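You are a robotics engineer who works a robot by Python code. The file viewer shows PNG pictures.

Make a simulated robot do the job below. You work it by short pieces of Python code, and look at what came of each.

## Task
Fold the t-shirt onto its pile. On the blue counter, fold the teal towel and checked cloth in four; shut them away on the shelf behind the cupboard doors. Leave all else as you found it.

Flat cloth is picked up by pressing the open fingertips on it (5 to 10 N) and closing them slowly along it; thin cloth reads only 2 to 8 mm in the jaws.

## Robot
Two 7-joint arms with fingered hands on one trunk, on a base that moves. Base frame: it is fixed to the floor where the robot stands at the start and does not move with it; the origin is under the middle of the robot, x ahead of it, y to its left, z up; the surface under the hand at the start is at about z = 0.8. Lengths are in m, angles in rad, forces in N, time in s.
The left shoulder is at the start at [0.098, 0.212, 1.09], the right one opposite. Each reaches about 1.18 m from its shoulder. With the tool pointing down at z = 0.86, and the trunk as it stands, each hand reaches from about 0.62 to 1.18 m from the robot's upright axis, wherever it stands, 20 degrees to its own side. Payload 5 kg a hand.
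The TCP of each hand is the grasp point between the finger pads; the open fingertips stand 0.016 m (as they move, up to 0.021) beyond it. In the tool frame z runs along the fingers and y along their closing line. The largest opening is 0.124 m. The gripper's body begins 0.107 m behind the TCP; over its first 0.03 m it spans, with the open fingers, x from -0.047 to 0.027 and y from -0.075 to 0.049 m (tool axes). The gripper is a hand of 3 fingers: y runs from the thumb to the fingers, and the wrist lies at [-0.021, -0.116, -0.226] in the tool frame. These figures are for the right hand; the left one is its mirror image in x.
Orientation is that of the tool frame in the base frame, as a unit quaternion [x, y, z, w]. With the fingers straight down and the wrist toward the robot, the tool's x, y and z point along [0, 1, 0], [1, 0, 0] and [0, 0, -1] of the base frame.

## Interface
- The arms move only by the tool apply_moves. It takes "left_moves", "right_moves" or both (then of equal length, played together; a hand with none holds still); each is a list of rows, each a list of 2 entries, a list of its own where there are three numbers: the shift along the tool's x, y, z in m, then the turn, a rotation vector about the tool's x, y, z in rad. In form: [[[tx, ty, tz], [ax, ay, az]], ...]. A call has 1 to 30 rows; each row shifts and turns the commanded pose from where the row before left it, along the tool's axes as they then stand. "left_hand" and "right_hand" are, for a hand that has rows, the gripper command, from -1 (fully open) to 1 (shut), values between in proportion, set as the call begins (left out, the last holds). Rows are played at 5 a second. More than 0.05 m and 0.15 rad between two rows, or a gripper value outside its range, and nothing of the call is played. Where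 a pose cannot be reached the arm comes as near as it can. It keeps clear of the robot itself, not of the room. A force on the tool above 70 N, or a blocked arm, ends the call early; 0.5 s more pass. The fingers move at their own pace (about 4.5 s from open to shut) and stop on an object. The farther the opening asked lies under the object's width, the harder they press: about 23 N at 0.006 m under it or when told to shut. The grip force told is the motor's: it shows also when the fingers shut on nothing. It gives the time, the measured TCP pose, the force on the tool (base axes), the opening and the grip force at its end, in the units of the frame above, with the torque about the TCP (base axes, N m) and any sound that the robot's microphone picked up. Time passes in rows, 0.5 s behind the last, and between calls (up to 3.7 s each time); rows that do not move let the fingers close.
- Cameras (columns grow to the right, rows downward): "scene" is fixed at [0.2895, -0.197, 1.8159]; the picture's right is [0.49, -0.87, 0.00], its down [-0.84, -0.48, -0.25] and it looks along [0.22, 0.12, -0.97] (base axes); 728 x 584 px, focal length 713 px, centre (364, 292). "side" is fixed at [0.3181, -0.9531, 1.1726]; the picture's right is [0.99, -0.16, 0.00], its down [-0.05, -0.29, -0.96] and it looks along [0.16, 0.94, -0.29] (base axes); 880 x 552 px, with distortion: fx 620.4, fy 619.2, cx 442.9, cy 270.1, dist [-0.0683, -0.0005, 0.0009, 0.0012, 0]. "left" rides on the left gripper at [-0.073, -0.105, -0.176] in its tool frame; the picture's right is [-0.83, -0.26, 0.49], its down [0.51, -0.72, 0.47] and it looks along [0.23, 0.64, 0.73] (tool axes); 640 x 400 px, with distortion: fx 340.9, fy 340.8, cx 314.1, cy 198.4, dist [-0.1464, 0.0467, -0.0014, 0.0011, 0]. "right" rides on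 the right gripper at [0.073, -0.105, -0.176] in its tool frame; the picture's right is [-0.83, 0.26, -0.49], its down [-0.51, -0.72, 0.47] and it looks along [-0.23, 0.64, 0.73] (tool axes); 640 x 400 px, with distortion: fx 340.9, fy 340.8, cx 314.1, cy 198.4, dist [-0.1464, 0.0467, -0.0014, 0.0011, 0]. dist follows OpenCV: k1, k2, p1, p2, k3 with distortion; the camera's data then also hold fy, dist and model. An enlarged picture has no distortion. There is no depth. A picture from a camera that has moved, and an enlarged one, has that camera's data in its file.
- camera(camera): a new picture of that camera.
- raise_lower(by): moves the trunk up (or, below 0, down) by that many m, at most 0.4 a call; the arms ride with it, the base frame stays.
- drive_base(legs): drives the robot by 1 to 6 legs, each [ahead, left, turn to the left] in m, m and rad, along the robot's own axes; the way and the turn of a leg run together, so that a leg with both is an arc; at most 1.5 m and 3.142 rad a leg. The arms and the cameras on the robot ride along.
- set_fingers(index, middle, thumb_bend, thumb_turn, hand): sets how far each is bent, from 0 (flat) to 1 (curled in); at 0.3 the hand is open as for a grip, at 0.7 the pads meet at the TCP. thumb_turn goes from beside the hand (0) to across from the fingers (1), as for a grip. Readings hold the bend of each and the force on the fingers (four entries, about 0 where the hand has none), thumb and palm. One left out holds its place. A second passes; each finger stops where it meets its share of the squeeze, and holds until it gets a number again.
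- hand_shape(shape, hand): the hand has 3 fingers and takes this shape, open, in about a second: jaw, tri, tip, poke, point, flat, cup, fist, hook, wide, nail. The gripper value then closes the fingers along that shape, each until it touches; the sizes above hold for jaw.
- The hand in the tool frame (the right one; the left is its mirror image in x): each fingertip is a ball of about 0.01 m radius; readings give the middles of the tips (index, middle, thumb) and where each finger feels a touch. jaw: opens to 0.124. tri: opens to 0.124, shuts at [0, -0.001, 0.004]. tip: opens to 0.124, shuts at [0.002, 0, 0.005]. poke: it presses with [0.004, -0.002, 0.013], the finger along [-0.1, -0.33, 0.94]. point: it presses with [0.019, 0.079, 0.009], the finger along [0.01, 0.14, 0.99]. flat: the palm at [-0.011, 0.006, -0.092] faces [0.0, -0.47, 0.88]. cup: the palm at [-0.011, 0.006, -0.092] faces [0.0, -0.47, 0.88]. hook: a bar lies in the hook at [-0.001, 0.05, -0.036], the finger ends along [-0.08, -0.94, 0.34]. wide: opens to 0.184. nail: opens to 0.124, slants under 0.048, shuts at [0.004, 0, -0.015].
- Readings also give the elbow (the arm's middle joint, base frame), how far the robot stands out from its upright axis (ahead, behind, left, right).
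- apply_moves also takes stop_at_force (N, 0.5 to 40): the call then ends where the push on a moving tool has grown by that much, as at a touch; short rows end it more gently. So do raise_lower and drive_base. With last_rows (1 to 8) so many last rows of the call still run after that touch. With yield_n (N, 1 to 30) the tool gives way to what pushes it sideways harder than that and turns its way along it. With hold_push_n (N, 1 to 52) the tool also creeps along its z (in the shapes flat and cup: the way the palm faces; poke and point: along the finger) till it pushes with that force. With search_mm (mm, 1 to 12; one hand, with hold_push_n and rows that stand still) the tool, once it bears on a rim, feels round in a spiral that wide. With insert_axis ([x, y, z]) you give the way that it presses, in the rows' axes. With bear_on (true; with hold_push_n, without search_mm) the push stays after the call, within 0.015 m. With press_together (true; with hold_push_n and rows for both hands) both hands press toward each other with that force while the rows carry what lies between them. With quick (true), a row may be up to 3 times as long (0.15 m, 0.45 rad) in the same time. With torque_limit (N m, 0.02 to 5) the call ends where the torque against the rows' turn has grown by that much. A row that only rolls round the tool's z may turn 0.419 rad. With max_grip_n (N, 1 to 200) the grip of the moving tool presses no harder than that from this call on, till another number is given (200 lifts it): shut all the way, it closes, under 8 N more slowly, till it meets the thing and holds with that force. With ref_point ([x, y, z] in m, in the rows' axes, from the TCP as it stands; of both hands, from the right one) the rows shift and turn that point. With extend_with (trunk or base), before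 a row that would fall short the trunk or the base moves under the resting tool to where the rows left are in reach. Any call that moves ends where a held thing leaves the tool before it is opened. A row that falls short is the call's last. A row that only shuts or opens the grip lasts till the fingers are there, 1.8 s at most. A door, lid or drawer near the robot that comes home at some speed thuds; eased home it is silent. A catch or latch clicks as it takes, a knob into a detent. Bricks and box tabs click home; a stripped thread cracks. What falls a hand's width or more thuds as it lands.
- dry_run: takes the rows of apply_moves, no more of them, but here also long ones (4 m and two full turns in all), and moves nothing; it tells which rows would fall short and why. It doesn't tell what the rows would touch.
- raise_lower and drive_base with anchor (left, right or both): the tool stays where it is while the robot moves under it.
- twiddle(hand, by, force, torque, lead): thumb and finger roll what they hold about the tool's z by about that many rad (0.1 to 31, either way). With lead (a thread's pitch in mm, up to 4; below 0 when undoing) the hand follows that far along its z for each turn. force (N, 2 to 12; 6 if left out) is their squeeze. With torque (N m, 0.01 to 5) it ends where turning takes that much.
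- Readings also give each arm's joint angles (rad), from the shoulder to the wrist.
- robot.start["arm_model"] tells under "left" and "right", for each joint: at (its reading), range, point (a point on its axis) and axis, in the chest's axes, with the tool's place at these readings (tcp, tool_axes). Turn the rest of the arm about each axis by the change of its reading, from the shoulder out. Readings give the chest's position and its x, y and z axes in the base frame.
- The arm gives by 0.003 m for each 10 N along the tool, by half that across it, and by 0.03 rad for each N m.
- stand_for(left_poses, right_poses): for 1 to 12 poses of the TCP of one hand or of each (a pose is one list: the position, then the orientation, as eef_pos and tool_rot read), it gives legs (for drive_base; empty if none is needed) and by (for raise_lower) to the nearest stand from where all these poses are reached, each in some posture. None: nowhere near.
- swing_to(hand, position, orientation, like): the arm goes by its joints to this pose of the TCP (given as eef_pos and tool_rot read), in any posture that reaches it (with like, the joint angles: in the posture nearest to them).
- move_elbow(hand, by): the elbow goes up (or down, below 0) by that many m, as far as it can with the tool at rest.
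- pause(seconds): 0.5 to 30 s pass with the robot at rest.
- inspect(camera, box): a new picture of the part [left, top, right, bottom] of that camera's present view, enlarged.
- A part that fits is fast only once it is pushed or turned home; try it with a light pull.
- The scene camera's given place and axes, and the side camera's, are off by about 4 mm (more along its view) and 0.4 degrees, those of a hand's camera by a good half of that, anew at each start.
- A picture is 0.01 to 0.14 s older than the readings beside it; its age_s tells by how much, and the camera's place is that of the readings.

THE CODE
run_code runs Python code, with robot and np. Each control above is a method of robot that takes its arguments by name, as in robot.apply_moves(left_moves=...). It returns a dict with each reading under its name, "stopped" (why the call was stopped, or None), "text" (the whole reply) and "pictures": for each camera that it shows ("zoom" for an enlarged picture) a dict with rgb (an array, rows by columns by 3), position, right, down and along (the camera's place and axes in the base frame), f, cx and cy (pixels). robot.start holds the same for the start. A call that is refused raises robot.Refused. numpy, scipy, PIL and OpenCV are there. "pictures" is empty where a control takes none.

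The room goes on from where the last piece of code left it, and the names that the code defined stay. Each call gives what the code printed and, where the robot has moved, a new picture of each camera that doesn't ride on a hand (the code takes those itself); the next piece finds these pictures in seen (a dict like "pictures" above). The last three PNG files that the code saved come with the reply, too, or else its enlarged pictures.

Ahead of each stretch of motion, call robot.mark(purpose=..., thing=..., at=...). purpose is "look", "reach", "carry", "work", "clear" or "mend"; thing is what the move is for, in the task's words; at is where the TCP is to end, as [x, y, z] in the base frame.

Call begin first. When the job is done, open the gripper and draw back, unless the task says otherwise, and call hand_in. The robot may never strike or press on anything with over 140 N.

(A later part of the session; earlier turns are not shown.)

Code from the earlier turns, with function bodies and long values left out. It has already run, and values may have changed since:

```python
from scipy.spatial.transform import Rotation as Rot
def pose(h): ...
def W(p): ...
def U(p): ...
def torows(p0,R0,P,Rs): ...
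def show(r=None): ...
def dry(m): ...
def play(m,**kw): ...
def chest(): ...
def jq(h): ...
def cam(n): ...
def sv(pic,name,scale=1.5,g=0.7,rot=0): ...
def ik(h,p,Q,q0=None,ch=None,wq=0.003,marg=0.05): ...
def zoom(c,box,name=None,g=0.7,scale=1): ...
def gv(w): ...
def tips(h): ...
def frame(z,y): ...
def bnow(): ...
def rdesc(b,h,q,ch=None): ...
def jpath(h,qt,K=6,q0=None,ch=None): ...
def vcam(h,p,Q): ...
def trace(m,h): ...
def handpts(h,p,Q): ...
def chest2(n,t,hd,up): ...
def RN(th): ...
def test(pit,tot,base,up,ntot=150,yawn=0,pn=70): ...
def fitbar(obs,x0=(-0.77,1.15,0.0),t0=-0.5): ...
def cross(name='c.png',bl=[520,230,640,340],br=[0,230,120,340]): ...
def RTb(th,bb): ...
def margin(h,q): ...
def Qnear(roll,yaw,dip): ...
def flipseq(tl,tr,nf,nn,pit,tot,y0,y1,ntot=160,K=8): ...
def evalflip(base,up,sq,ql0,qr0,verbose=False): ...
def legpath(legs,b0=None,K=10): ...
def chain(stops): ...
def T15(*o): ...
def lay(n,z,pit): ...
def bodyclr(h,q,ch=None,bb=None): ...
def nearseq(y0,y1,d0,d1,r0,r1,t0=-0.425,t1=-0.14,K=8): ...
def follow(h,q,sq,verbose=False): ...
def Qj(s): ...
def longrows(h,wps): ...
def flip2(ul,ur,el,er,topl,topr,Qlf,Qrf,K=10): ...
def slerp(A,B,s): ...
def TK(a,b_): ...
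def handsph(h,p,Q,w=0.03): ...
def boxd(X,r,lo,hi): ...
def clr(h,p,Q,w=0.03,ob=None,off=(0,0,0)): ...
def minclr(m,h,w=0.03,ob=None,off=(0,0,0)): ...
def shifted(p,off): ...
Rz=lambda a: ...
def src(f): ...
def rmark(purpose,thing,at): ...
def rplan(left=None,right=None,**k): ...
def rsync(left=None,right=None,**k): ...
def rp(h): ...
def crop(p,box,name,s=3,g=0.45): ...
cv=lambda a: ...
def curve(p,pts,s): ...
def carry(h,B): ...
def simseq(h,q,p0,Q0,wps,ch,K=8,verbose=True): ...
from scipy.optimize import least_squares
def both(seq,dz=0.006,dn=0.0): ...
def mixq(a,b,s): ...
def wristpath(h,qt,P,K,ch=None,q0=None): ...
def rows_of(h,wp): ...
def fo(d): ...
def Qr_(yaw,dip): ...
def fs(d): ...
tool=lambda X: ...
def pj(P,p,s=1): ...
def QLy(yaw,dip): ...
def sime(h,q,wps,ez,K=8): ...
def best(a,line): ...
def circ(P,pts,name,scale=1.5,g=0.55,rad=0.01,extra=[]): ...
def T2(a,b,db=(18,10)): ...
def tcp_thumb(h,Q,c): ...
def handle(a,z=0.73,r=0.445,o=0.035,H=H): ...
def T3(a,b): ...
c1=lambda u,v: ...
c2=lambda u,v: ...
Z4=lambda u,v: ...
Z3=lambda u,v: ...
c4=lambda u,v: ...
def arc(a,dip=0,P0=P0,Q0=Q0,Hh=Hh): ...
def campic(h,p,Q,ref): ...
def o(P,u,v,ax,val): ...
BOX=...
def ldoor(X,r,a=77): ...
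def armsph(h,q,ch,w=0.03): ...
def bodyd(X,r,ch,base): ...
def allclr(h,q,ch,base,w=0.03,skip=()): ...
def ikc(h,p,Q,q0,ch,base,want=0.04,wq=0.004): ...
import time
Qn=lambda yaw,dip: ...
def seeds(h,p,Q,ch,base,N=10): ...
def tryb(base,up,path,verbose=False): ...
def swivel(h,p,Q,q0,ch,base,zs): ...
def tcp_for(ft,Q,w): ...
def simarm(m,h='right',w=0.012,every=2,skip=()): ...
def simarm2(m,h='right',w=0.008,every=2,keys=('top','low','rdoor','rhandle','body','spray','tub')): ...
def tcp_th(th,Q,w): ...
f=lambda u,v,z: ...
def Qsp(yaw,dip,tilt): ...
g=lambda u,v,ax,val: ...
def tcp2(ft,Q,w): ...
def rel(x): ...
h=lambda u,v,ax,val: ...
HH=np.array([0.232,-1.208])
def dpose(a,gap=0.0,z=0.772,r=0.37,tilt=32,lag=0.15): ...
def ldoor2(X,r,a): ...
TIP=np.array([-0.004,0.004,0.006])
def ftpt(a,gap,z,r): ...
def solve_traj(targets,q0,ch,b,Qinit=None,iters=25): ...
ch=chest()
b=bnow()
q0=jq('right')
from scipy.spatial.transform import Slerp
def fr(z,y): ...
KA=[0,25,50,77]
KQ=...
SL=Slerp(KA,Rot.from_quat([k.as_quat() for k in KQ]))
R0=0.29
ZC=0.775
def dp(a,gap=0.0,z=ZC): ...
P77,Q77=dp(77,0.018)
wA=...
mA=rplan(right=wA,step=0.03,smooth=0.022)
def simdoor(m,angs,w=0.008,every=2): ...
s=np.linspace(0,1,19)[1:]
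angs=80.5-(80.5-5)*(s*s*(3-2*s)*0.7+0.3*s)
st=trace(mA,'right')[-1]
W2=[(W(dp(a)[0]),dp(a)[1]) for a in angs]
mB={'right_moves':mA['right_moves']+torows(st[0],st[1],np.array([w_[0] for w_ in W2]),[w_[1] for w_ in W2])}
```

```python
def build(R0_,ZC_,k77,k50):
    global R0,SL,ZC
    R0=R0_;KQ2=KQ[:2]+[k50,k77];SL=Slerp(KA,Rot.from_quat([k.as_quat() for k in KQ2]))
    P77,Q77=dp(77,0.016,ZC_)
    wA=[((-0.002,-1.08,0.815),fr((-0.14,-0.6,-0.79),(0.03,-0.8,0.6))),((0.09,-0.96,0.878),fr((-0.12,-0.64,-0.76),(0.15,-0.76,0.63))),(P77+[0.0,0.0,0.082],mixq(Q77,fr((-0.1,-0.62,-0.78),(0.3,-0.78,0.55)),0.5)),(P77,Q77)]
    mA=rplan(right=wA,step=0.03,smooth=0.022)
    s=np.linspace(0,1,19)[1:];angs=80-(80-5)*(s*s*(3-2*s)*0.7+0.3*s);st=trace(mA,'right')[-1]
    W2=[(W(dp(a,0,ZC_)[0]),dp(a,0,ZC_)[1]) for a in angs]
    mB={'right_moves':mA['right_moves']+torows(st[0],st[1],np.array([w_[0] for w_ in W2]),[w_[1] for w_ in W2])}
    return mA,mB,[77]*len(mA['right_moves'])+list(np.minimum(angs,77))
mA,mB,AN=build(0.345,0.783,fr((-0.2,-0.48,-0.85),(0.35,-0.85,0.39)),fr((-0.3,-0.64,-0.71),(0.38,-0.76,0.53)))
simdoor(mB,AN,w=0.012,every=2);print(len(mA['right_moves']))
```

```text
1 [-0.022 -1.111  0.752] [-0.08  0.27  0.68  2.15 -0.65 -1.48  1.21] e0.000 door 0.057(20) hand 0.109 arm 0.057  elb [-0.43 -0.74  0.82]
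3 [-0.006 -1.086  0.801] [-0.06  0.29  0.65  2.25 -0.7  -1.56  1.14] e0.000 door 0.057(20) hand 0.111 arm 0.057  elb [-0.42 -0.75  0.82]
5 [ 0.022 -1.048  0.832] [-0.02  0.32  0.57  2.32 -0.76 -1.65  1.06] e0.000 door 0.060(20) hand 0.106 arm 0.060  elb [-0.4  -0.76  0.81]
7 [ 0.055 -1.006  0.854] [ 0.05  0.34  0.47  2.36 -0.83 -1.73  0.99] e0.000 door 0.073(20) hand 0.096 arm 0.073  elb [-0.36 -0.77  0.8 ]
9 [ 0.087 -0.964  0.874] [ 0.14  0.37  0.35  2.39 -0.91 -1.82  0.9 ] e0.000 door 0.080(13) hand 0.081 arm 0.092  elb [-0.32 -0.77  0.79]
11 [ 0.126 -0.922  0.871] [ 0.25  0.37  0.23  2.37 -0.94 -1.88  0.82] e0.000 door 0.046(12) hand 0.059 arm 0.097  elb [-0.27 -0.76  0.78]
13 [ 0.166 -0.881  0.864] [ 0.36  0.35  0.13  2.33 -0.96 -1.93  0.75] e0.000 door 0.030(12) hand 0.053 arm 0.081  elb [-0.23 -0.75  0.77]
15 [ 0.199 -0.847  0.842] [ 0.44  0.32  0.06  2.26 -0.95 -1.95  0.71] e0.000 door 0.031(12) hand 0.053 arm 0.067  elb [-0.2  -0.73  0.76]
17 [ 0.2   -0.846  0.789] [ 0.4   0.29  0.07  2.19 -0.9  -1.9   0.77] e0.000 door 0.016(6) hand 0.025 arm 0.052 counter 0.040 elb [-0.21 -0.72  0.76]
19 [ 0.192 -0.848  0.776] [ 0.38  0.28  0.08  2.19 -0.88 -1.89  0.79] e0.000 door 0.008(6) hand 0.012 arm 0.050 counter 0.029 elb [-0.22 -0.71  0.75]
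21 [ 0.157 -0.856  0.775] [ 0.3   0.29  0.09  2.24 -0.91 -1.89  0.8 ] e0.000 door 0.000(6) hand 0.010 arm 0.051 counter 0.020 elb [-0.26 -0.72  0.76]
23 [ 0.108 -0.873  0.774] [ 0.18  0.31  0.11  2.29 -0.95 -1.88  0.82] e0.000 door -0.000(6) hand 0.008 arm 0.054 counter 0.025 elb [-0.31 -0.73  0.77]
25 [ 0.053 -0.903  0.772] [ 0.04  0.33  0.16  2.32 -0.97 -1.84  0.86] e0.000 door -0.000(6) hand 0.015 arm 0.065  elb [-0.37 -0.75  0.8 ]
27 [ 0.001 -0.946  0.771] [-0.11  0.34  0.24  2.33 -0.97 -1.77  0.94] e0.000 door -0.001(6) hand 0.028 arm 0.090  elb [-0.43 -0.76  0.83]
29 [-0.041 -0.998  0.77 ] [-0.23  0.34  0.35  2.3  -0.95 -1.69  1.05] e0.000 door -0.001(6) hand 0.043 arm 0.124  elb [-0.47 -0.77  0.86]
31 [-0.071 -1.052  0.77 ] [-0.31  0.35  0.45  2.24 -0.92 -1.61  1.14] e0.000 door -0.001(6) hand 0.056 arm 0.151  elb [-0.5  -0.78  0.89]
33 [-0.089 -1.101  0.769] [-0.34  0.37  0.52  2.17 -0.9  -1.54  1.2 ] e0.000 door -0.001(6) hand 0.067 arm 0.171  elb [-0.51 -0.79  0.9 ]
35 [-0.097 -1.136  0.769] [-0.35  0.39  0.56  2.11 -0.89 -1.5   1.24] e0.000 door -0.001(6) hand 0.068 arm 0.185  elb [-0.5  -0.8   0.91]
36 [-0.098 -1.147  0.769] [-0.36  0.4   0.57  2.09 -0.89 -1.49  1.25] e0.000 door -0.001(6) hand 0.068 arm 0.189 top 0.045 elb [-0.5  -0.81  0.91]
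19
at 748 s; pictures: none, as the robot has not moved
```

```python
def build(R0_,ZC_,k77,k50):
    global R0,SL,ZC
    R0=R0_;KQ2=KQ[:2]+[k50,k77];SL=Slerp(KA,Rot.from_quat([k.as_quat() for k in KQ2]))
    P77,Q77=dp(77,0.016,ZC_)
    wA=[((-0.004,-1.08,0.815),fr((-0.11,-0.58,-0.81),(0.03,-0.81,0.58))),((0.09,-0.975,0.878),fr((-0.03,-0.58,-0.81),(0.13,-0.8,0.57))),(P77+[0.0,0.0,0.082],mixq(Q77,fr((0.06,-0.56,-0.83),(0.22,-0.8,0.55)),0.6)),(P77,Q77)]
    mA=rplan(right=wA,step=0.03,smooth=0.022)
    s=np.linspace(0,1,19)[1:];angs=80-(80-5)*(s*s*(3-2*s)*0.7+0.3*s);st=trace(mA,'right')[-1]
    W2=[(W(dp(a,0,ZC_)[0]),dp(a,0,ZC_)[1]) for a in angs]
    mB={'right_moves':mA['right_moves']+torows(st[0],st[1],np.array([w_[0] for w_ in W2]),[w_[1] for w_ in W2])}
    return mA,mB,[77]*len(mA['right_moves'])+list(np.minimum(angs,77)),angs
mA,mB,AN,angs=build(0.31,0.783,fr((-0.05,-0.38,-0.92),(0.27,-0.89,0.36)),fr((-0.2,-0.56,-0.80),(0.34,-0.8,0.48)))
simdoor(mB,AN,w=0.012,every=2);print(len(mA['right_moves']))
```

```text
1 [-0.023 -1.111  0.751] [-0.08  0.27  0.69  2.15 -0.63 -1.47  1.22] e0.000 door 0.060(20) hand 0.113 arm 0.060  elb [-0.43 -0.74  0.82]
3 [-0.009 -1.088  0.799] [-0.08  0.29  0.67  2.25 -0.65 -1.54  1.15] e0.000 door 0.065(20) hand 0.121 arm 0.065  elb [-0.42 -0.75  0.82]
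5 [ 0.02  -1.054  0.831] [-0.04  0.31  0.62  2.33 -0.68 -1.62  1.08] e0.000 door 0.073(20) hand 0.122 arm 0.073  elb [-0.4  -0.76  0.82]
7 [ 0.053 -1.016  0.853] [ 0.03  0.34  0.53  2.38 -0.71 -1.69  1.02] e0.000 door 0.088(20) hand 0.106 arm 0.088  elb [-0.37 -0.77  0.81]
9 [ 0.088 -0.978  0.874] [ 0.11  0.37  0.44  2.42 -0.75 -1.76  0.96] e0.000 door 0.083(12) hand 0.088 arm 0.110  elb [-0.34 -0.77  0.79]
11 [ 0.13  -0.943  0.873] [ 0.22  0.37  0.33  2.4  -0.78 -1.81  0.92] e0.000 door 0.047(12) hand 0.065 arm 0.114  elb [-0.29 -0.77  0.78]
13 [ 0.174 -0.908  0.867] [ 0.32  0.37  0.24  2.36 -0.79 -1.85  0.89] e0.000 door 0.033(12) hand 0.059 arm 0.090  elb [-0.25 -0.76  0.77]
15 [ 0.208 -0.88   0.844] [ 0.39  0.34  0.18  2.3  -0.78 -1.85  0.89] e0.000 door 0.035(6) hand 0.055 arm 0.071  elb [-0.22 -0.74  0.76]
17 [ 0.209 -0.88   0.793] [ 0.37  0.31  0.2   2.23 -0.71 -1.82  0.92] e0.000 door 0.016(6) hand 0.031 arm 0.049  elb [-0.23 -0.73  0.76]
19 [ 0.2   -0.882  0.78 ] [ 0.34  0.3   0.22  2.23 -0.69 -1.81  0.93] e0.000 door 0.007(6) hand 0.022 arm 0.048  elb [-0.24 -0.73  0.76]
21 [ 0.168 -0.889  0.779] [ 0.27  0.3   0.22  2.27 -0.71 -1.81  0.92] e0.000 door 0.000(6) hand 0.021 arm 0.044  elb [-0.27 -0.73  0.76]
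23 [ 0.124 -0.903  0.777] [ 0.17  0.32  0.24  2.31 -0.75 -1.8   0.92] e0.000 door -0.000(6) hand 0.032 arm 0.040  elb [-0.32 -0.74  0.78]
25 [ 0.075 -0.93   0.775] [ 0.04  0.34  0.28  2.34 -0.78 -1.76  0.92] e0.000 door -0.000(6) hand 0.044 arm 0.047  elb [-0.37 -0.76  0.8 ]
27 [ 0.028 -0.968  0.773] [-0.08  0.35  0.33  2.32 -0.83 -1.71  0.97] e0.000 door -0.001(6) hand 0.056 arm 0.070  elb [-0.42 -0.77  0.82]
29 [-0.011 -1.015  0.771] [-0.17  0.36  0.38  2.27 -0.89 -1.66  1.03] e0.000 door -0.001(6) hand 0.064 arm 0.105  elb [-0.45 -0.78  0.85]
31 [-0.039 -1.065  0.77 ] [-0.23  0.38  0.45  2.19 -0.91 -1.61  1.1 ] e0.000 door -0.001(6) hand 0.068 arm 0.136  elb [-0.47 -0.79  0.87]
33 [-0.055 -1.109  0.769] [-0.26  0.4   0.51  2.13 -0.9  -1.55  1.16] e0.000 door -0.001(6) hand 0.069 arm 0.160  elb [-0.47 -0.8   0.88]
35 [-0.062 -1.14   0.769] [-0.27  0.42  0.55  2.07 -0.9  -1.51  1.19] e0.000 door -0.001(6) hand 0.068 arm 0.178  elb [-0.47 -0.81  0.89]
36 [-0.063 -1.15   0.769] [-0.27  0.42  0.56  2.05 -0.9  -1.5   1.2 ] e0.000 door -0.001(6) hand 0.068 arm 0.184 top 0.042 elb [-0.47 -0.81  0.89]
19
at 748 s; pictures: none, as the robot has not moved
```

```python
rr=dry(mA);assert 'every row is in reach' in rr['text']
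rmark('reach','cupboard door',dp(77,0.016,0.783)[0])
r=play(mA,right_hand=gv(0.013));show(r);print(jq('right').round(2),U(np.array(tips('right'))).round(3))
X,rr_,*_=armsph('right',jq('right'),chest(),0.012);dd=ldoor2(X,rr_,77);print(dd.min().round(3),dd[-11:].round(3))
pr=cam('right');dpts=[np.r_[HH+r_*np.array([-np.cos(np.radians(77)),np.sin(np.radians(77))])+0.009*np.array([np.sin(np.radians(77)),np.cos(np.radians(77))]),0.81] for r_ in(0.05,0.15,0.25,0.31,0.4,0.47)]
circ(pr,[],'a.png',1.5,extra=dpts);zl=zoom('left',[340,20,520,160]);circ(zl,U(np.array(tips('right'))),'b.png',1.5,extra=dpts)
```

```text
every row is in reach
right fingertips at the last pose, as now bent (base frame): [[0.041, -0.939, 0.787], [0.018, -0.939, 0.791], [0.026, -0.869, 0.763]]
stopped: None | clock 752.5 | sound []
left room [0.0634 0.1682 0.7657] z-ax [ 0.22 -0.6  -0.77] y-ax [ 0.26 -0.72  0.64] F [-1.4  0.7 -2.2] w 0.0252 gf 0.0 elb [-0.27  0.32  1.21]
right room [ 0.2077 -0.8789  0.7798] z-ax [-0.05 -0.38 -0.92] y-ax [ 0.27 -0.89  0.36] F [1.8 1.8 1.6] w 0.0134 gf 0.1 elb [-0.22 -0.66  0.74]
base room [-0.3067 -0.3718] 5.1 chest [-0.2498 -0.3677  1.2238] out [0.55, 0.27, 0.81, 0.6]
[ 0.4   0.16  0.28  2.21 -0.78 -1.7   0.81] [[ 0.22  -0.892  0.779]
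 [ 0.197 -0.899  0.784]
 [ 0.203 -0.866  0.771]]
0.015 [0.126 0.09  0.072 0.048 0.065 0.12  0.187 0.239 0.282 0.298 0.337]
at 752 s; pictures: scene, side, a.png, b.png
```

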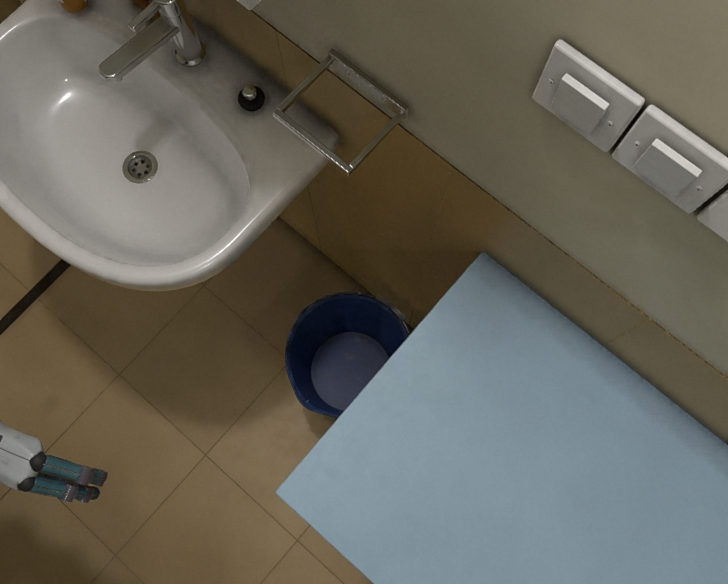

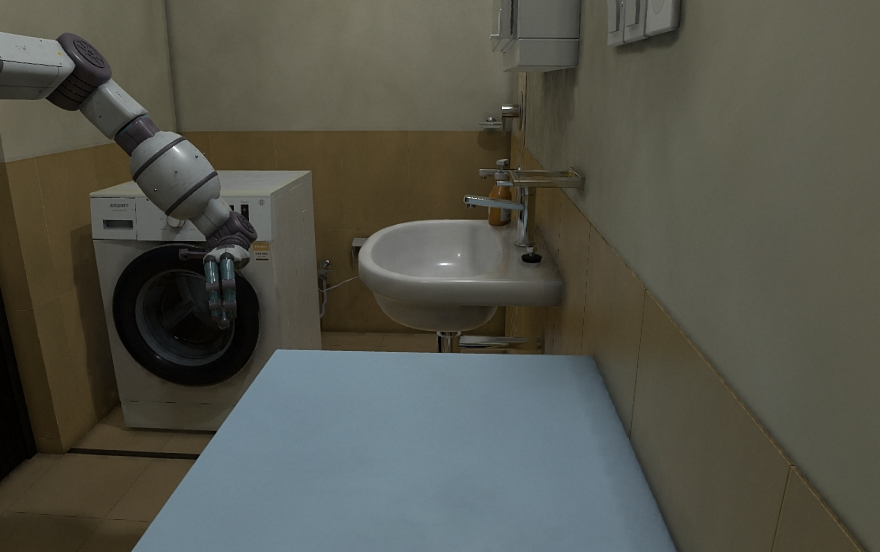

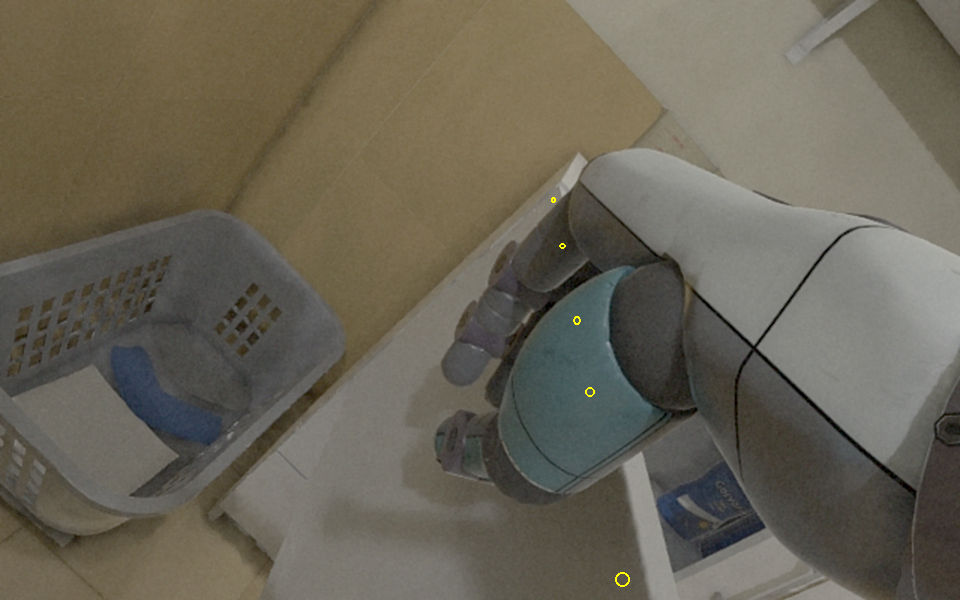

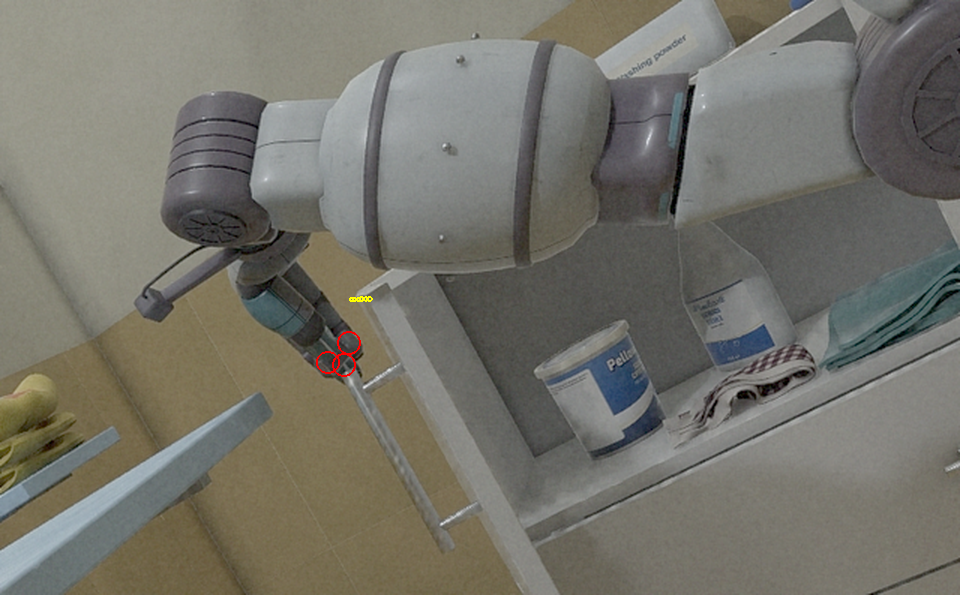

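```python
s=np.linspace(0,1,21)[1:];angs=80-(80-4.5)*(s*s*(3-2*s)*0.8+0.2*s)
m={'right_moves':rows_of('right',[(W(dp(a,0,0.783)[0]),dp(a,0,0.783)[1]) for a in angs])}
simdoor(m,list(np.minimum(angs,77)),w=0.012,every=2)
rr=dry(m);assert 'every row is in reach' in rr['text']
rmark('work','cupboard door',dp(0,0,0.783)[0])
r=play(m);show(r);print([l for l in r['text'].split('\n') if 'sound' in l.lower() or 'click' in l or 'thud' in l])
zl=zoom('left',[400,0,620,170],'b.png',g=0.6,scale=1.5);pr=cam('right');sv(pr,'a.png',1.5,0.6)
```

```text
1 [ 0.192 -0.884  0.78 ] [ 0.37  0.16  0.3   2.24 -0.77 -1.7   0.81] e0.000 door 0.000(6) hand 0.015 arm 0.055 body 0.029 elb [-0.24 -0.66  0.74]
3 [ 0.16  -0.891  0.779] [ 0.29  0.16  0.3   2.28 -0.8  -1.7   0.8 ] e0.000 door -0.000(6) hand 0.023 arm 0.048 body 0.026 elb [-0.27 -0.67  0.75]
5 [ 0.117 -0.907  0.777] [ 0.2   0.17  0.32  2.31 -0.83 -1.67  0.8 ] e0.000 door -0.000(6) hand 0.034 arm 0.050 body 0.027 elb [-0.32 -0.68  0.76]
7 [ 0.071 -0.932  0.775] [ 0.08  0.19  0.35  2.34 -0.85 -1.64  0.8 ] e0.000 door -0.000(6) hand 0.044 arm 0.061 body 0.034 elb [-0.37 -0.69  0.77]
9 [ 0.027 -0.969  0.773] [-0.02  0.2   0.4   2.32 -0.9  -1.58  0.85] e0.000 door -0.001(6) hand 0.056 arm 0.089 body 0.048 elb [-0.41 -0.7   0.79]
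11 [-0.01  -1.014  0.771] [-0.1   0.21  0.45  2.27 -0.96 -1.53  0.92] e0.000 door -0.001(6) hand 0.064 arm 0.125  elb [-0.44 -0.71  0.81]
13 [-0.037 -1.06   0.77 ] [-0.15  0.24  0.51  2.2  -0.98 -1.47  0.99] e0.000 door -0.001(6) hand 0.068 arm 0.147  elb [-0.46 -0.73  0.83]
15 [-0.053 -1.103  0.769] [-0.18  0.26  0.57  2.14 -0.97 -1.42  1.05] e0.000 door -0.001(6) hand 0.069 arm 0.170  elb [-0.46 -0.74  0.84]
17 [-0.061 -1.135  0.769] [-0.18  0.29  0.61  2.08 -0.97 -1.38  1.09] e0.000 door -0.001(6) hand 0.069 arm 0.188  elb [-0.47 -0.76  0.85]
19 [-0.064 -1.153  0.769] [-0.19  0.3   0.63  2.05 -0.97 -1.37  1.11] e0.000 door -0.001(6) hand 0.068 arm 0.198 top 0.040 elb [-0.46 -0.76  0.85]
every row is in reach
right fingertips at the last pose, as now bent (base frame): [[-0.283, -1.133, 0.774], [-0.304, -1.127, 0.784], [-0.296, -1.107, 0.755]]
stopped: None | clock 756.9 | sound ['heard: click']
left room [0.0636 0.1682 0.7655] z-ax [ 0.22 -0.6  -0.77] y-ax [ 0.26 -0.72  0.64] F [-1.1  0.6 -2.1] w 0.0252 gf 0.1 elb [-0.27  0.32  1.21]
right room [-0.0644 -1.1514  0.7695] z-ax [-0.33 -0.77 -0.55] y-ax [ 0.3  -0.64  0.71] F [4.5 3.6 1. ] w 0.0134 gf 0.1 elb [-0.46 -0.76  0.85]
base room [-0.3067 -0.3718] 5.1 chest [-0.2495 -0.3676  1.2239] out [0.45, 0.28, 0.81, 0.83]
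['heard: click']
at 757 s; pictures: scene, side, b.png, a.png
```

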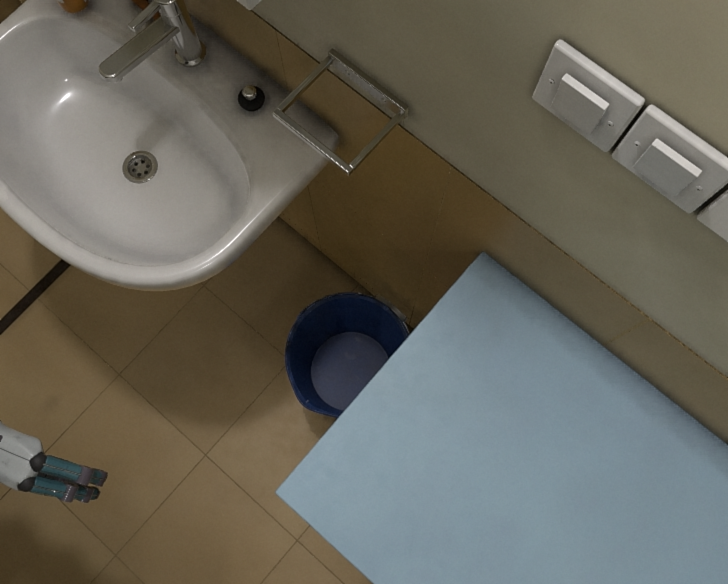

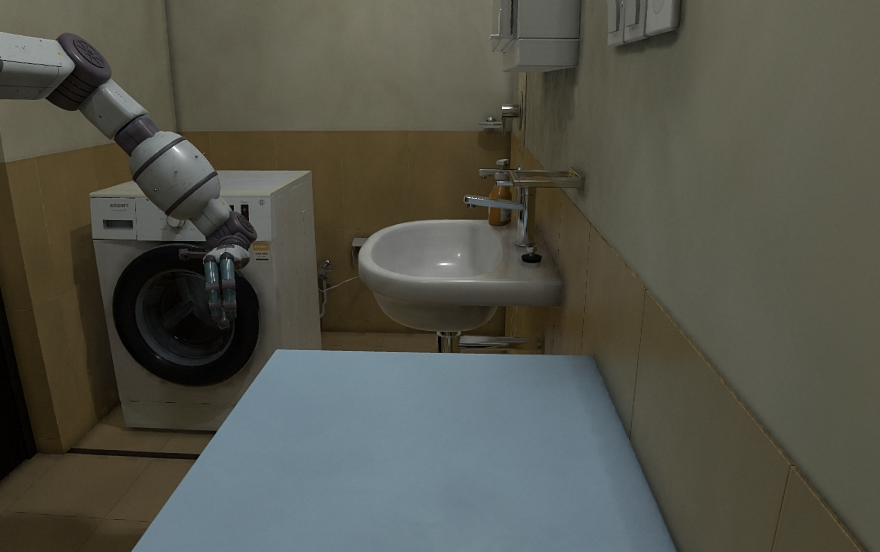

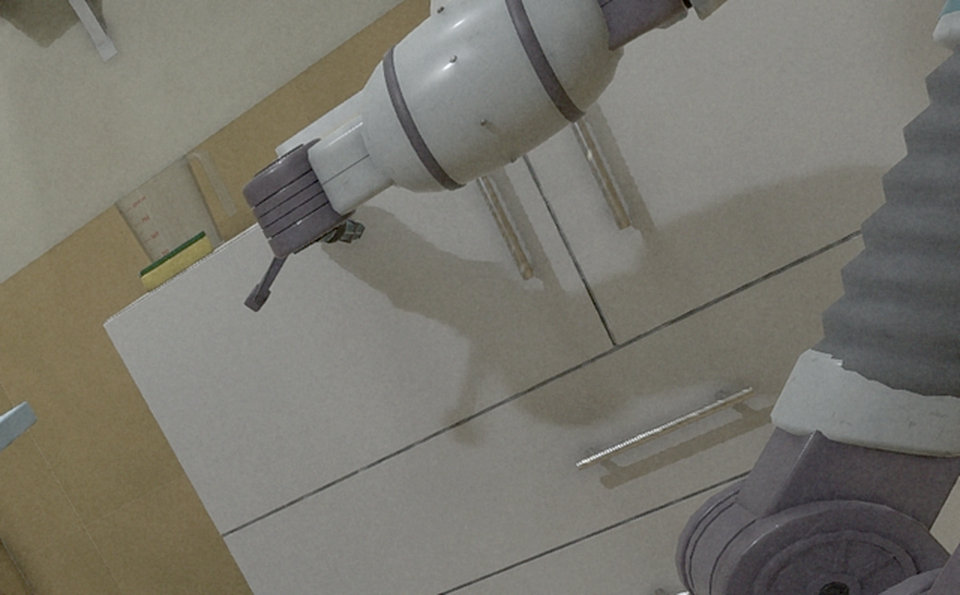

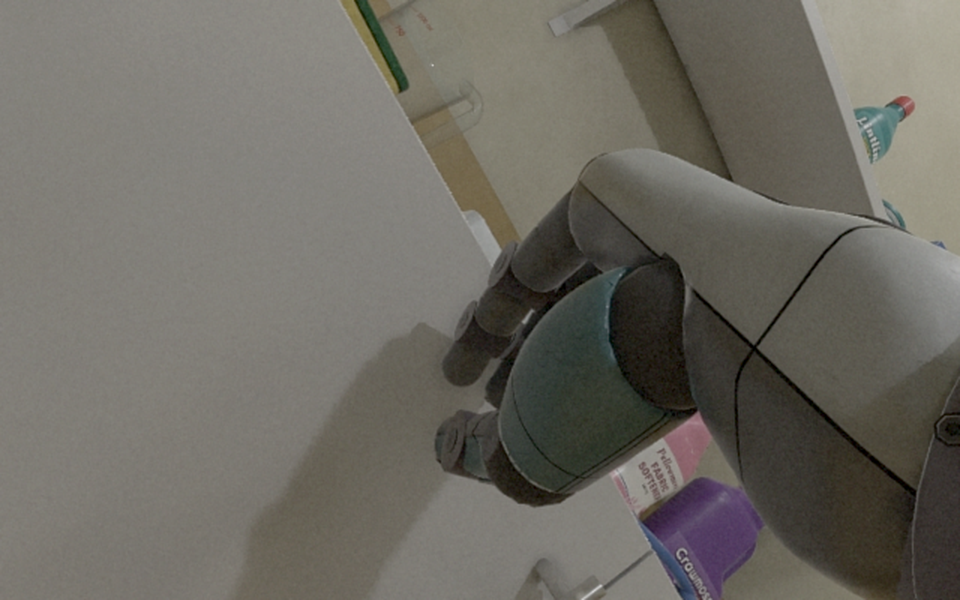

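```python
import inspect as _i
print(rp('right'), rp('left'))
m=rplan(right=[((-0.04,-1.02,0.80), pose('right')[1])])
print({k:len(v) for k,v in m.items()})
print(dry(m))
```

```text
[-0.0644 -1.1514  0.7695] [0.0636 0.1682 0.7655]
{'right_moves': 6}
every row is in reach
right fingertips at the last pose, as now bent (base frame): [[-0.233, -1.008, 0.803], [-0.254, -1.003, 0.814], [-0.246, -0.982, 0.785]]
{'stopped': None, 'text': 'every row is in reach\nright fingertips at the last pose, as now bent (base frame): [[-0.233, -1.008, 0.803], [-0.254, -1.003, 0.814], [-0.246, -0.982, 0.785]]', 'every row is in reach': '', 'right fingertips at the last pose, as now bent (base frame)': [[-0.233, -1.008, 0.803], [-0.254, -1.003, 0.814], [-0.246, -0.982, 0.785]], 'pictures': {}}
at 757 s; pictures: scene, side
```

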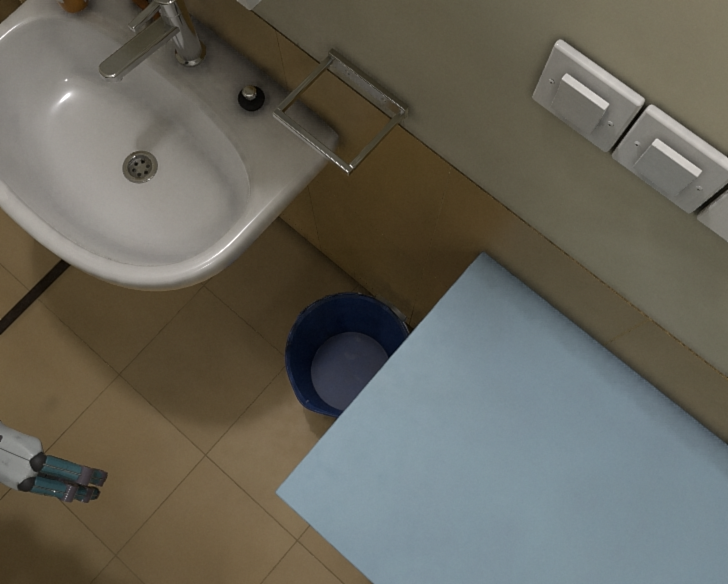

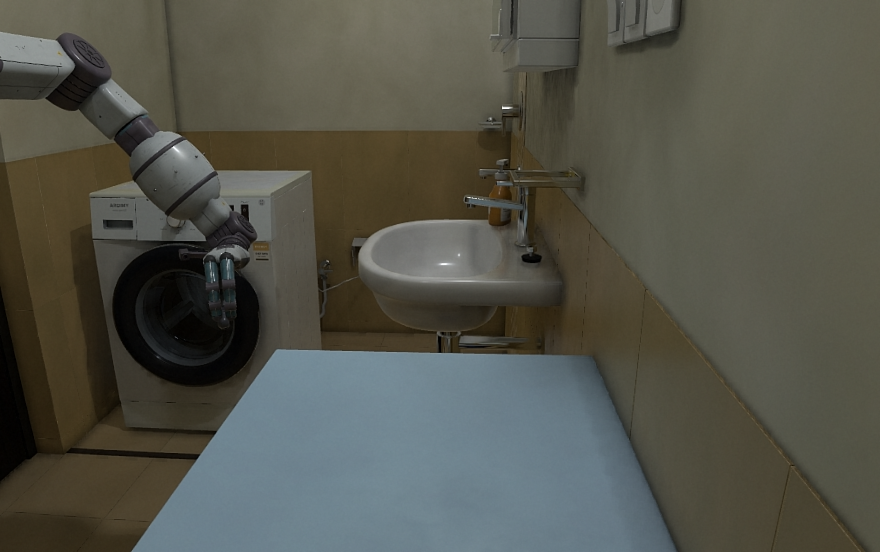

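```python
P=seen['scene']
def back(px,z):
    d=np.array(P['along'])+np.array(P['right'])*(px[0]-P['cx'])/P['f']+np.array(P['down'])*(px[1]-P['cy'])/P['f']
    o=np.array(P['position']);return o+d*(z-o[2])/d[2]
for px in [(277,492),(370,583),(484,252)]:
    print(px,U(back(px,0.8)))
Q=pose('right')[1]
print(type(Q),Q)
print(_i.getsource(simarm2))
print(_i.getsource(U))
```

```text
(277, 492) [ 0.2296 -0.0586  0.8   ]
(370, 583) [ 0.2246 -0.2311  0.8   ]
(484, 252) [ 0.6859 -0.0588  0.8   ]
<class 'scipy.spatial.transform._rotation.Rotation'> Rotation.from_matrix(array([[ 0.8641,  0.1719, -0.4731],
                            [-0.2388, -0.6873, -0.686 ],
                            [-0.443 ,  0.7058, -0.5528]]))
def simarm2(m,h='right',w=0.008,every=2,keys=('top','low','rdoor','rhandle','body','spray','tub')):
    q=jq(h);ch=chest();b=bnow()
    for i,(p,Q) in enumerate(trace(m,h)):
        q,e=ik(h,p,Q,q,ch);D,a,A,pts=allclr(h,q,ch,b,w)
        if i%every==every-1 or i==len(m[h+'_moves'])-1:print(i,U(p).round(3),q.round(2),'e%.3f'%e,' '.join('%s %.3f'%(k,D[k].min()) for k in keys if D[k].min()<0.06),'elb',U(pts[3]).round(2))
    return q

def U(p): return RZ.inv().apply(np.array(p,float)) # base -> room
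at 757 s; pictures: none, as the robot has not moved
```

```python
m=rplan(right=[((-0.04,-1.02,0.80), pose('right')[1])])
simarm2(m,'right',0.06,1,('top','rdoor','rhandle','body'))
for h in ('right','left'):
    Qh=pose(h)[1]
    print(h,[U(Qh.apply(a)).round(2) for a in np.eye(3)])
```

```text
0 [-0.062 -1.139  0.772] [-0.19  0.29  0.61  2.08 -0.97 -1.39  1.09] e0.000 top 0.036 elb [-0.46 -0.76  0.85]
1 [-0.058 -1.114  0.778] [-0.18  0.28  0.58  2.13 -0.99 -1.43  1.07] e0.000  elb [-0.47 -0.75  0.84]
2 [-0.052 -1.086  0.785] [-0.17  0.25  0.55  2.17 -1.03 -1.46  1.04] e0.000  elb [-0.46 -0.74  0.84]
3 [-0.047 -1.057  0.791] [-0.16  0.23  0.5   2.22 -1.07 -1.5   1.01] e0.000  elb [-0.46 -0.73  0.83]
4 [-0.042 -1.033  0.797] [-0.15  0.21  0.46  2.25 -1.11 -1.53  0.99] e0.000  elb [-0.46 -0.72  0.83]
5 [-0.04 -1.02  0.8 ] [-0.14  0.21  0.44  2.27 -1.13 -1.55  0.97] e0.000  elb [-0.46 -0.71  0.82]
right [array([ 0.89, -0.06, -0.44]), array([ 0.3 , -0.64,  0.71]), array([-0.33, -0.77, -0.55])]
left [array([0.94, 0.34, 0.  ]), array([ 0.26, -0.72,  0.64]), array([ 0.22, -0.6 , -0.77])]
at 757 s; pictures: none, as the robot has not moved
```

```python
rmark('clear','cupboard doors',(-0.04,-1.02,0.80))
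m=rplan(right=[((-0.04,-1.02,0.80), pose('right')[1])])
m['left_moves']=[[[0,0,0],[0,0,0]] for _ in m['right_moves']]
r=play(m,right_hand=-1,left_hand=-1)
show(r)
from PIL import Image
for c in ('left','right'):
    p=robot.camera(camera=c)['pictures'][c]
    im=(255*(p['rgb']/255.)**0.7).astype(np.uint8)
    Image.fromarray(im).resize((1280,800),Image.LANCZOS).save(f'fin_{c}.png')
```

```text
stopped: None | clock 758.6 | sound []
left room [0.0636 0.1682 0.7655] z-ax [ 0.22 -0.6  -0.77] y-ax [ 0.26 -0.72  0.64] F [-1.2  0.7 -1.8] w 0.117 gf 0.0 elb [-0.27  0.32  1.21]
right room [-0.0402 -1.0197  0.7984] z-ax [-0.33 -0.77 -0.55] y-ax [ 0.31 -0.64  0.71] F [4.4 3.2 1.2] w 0.1078 gf 0.0 elb [-0.46 -0.71  0.83]
base room [-0.3067 -0.3718] 5.1 chest [-0.2493 -0.3674  1.2234] out [0.46, 0.27, 0.81, 0.73]
at 759 s; pictures: scene, side, fin_left.png, fin_right.png
```

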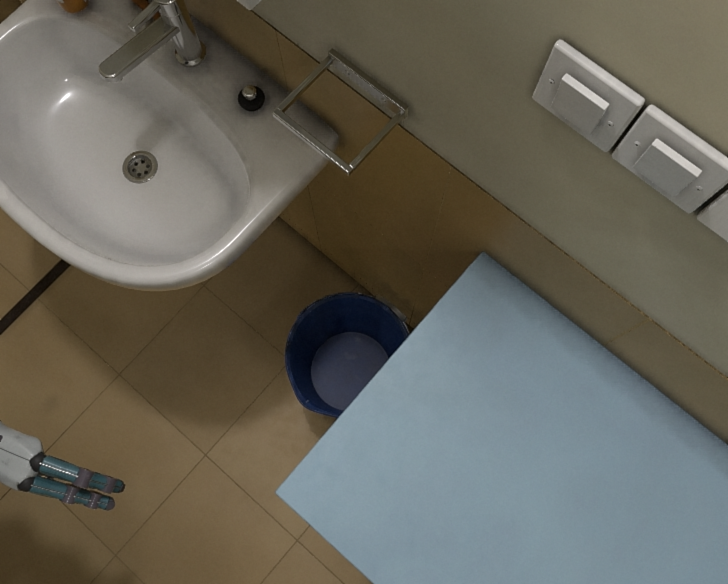

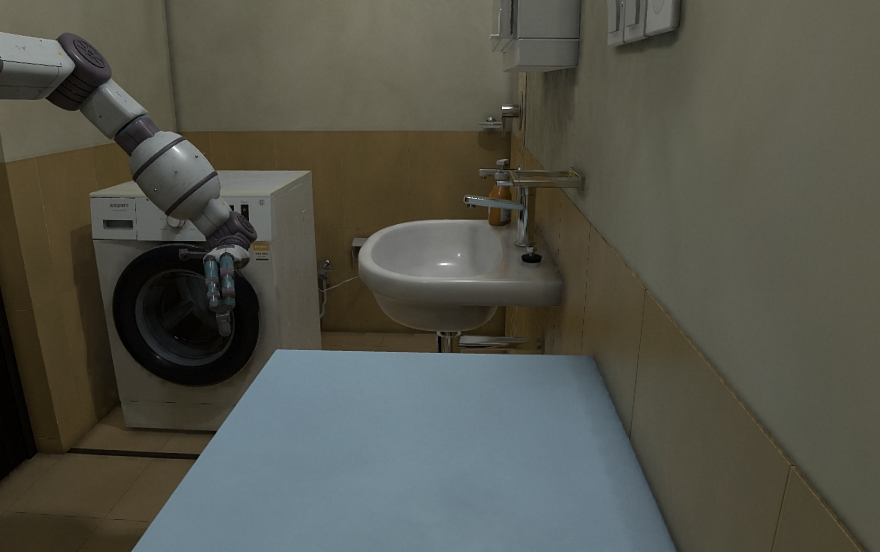

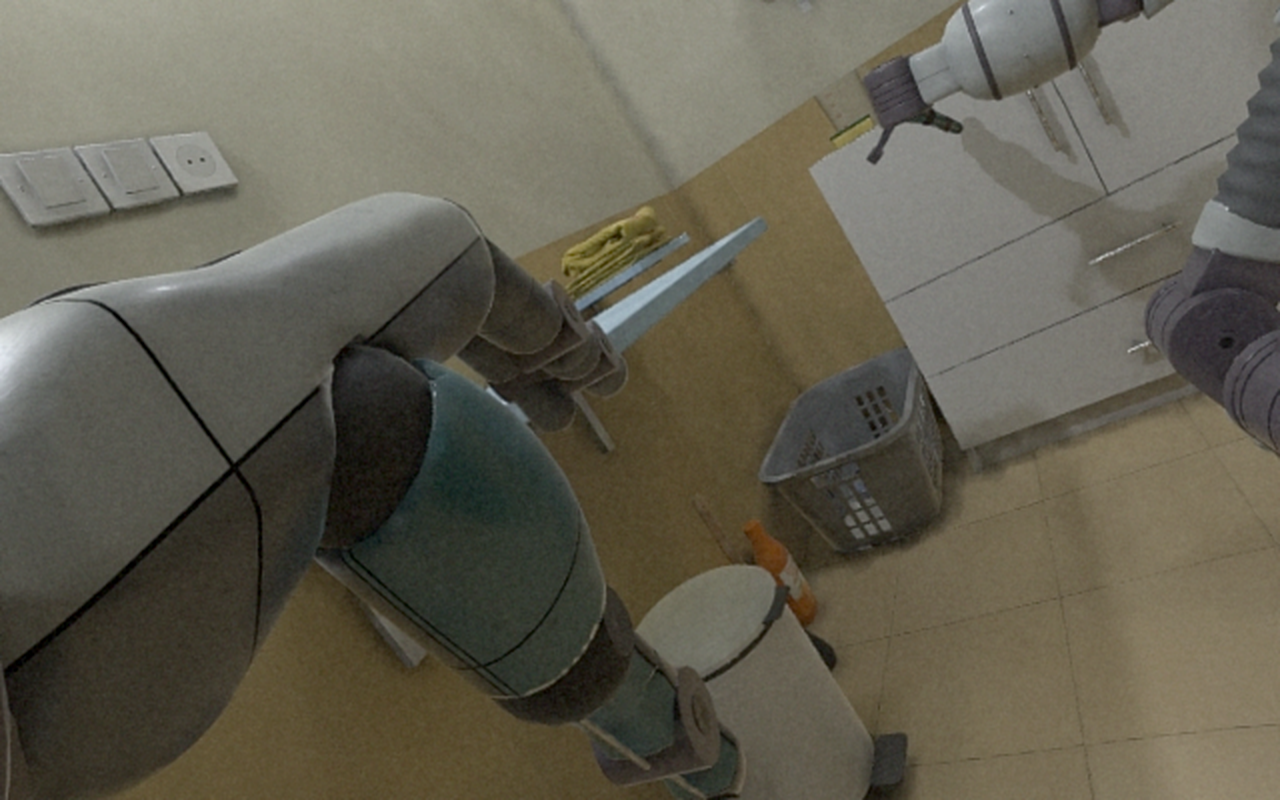

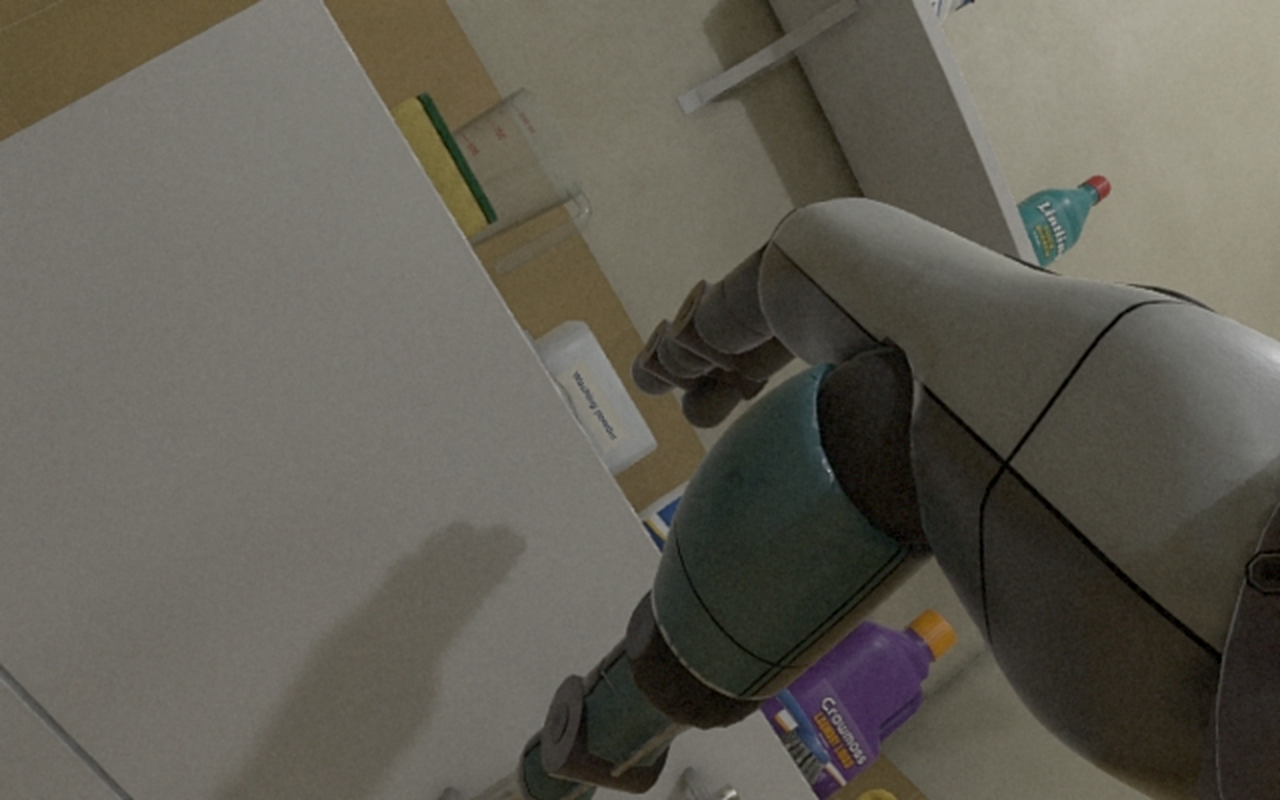

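```python
for name,box in (('z_doors.png',[400,0,620,170]),('z_pile.png',[265,85,375,170])):
    p=robot.inspect(camera='left',box=box)['pictures']['zoom']
    im=(255*(p['rgb']/255.)**0.7).astype(np.uint8)
    Image.fromarray(im).save(name)
```

```text
at 759 s; pictures: z_doors.png, z_pile.png
```

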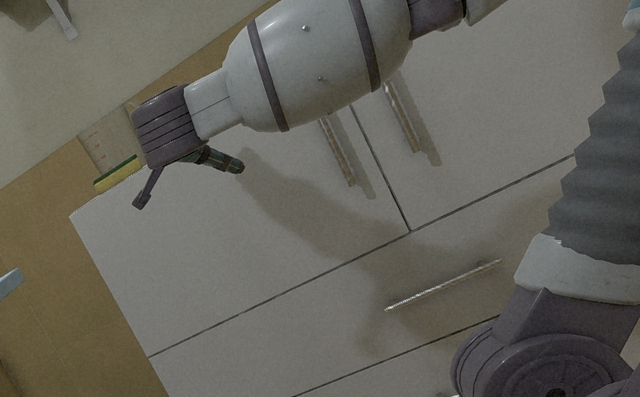

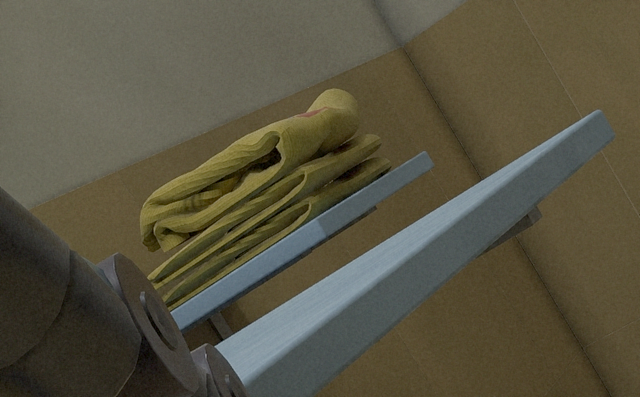

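Request:
hand_in()

```text
Handed in.
```

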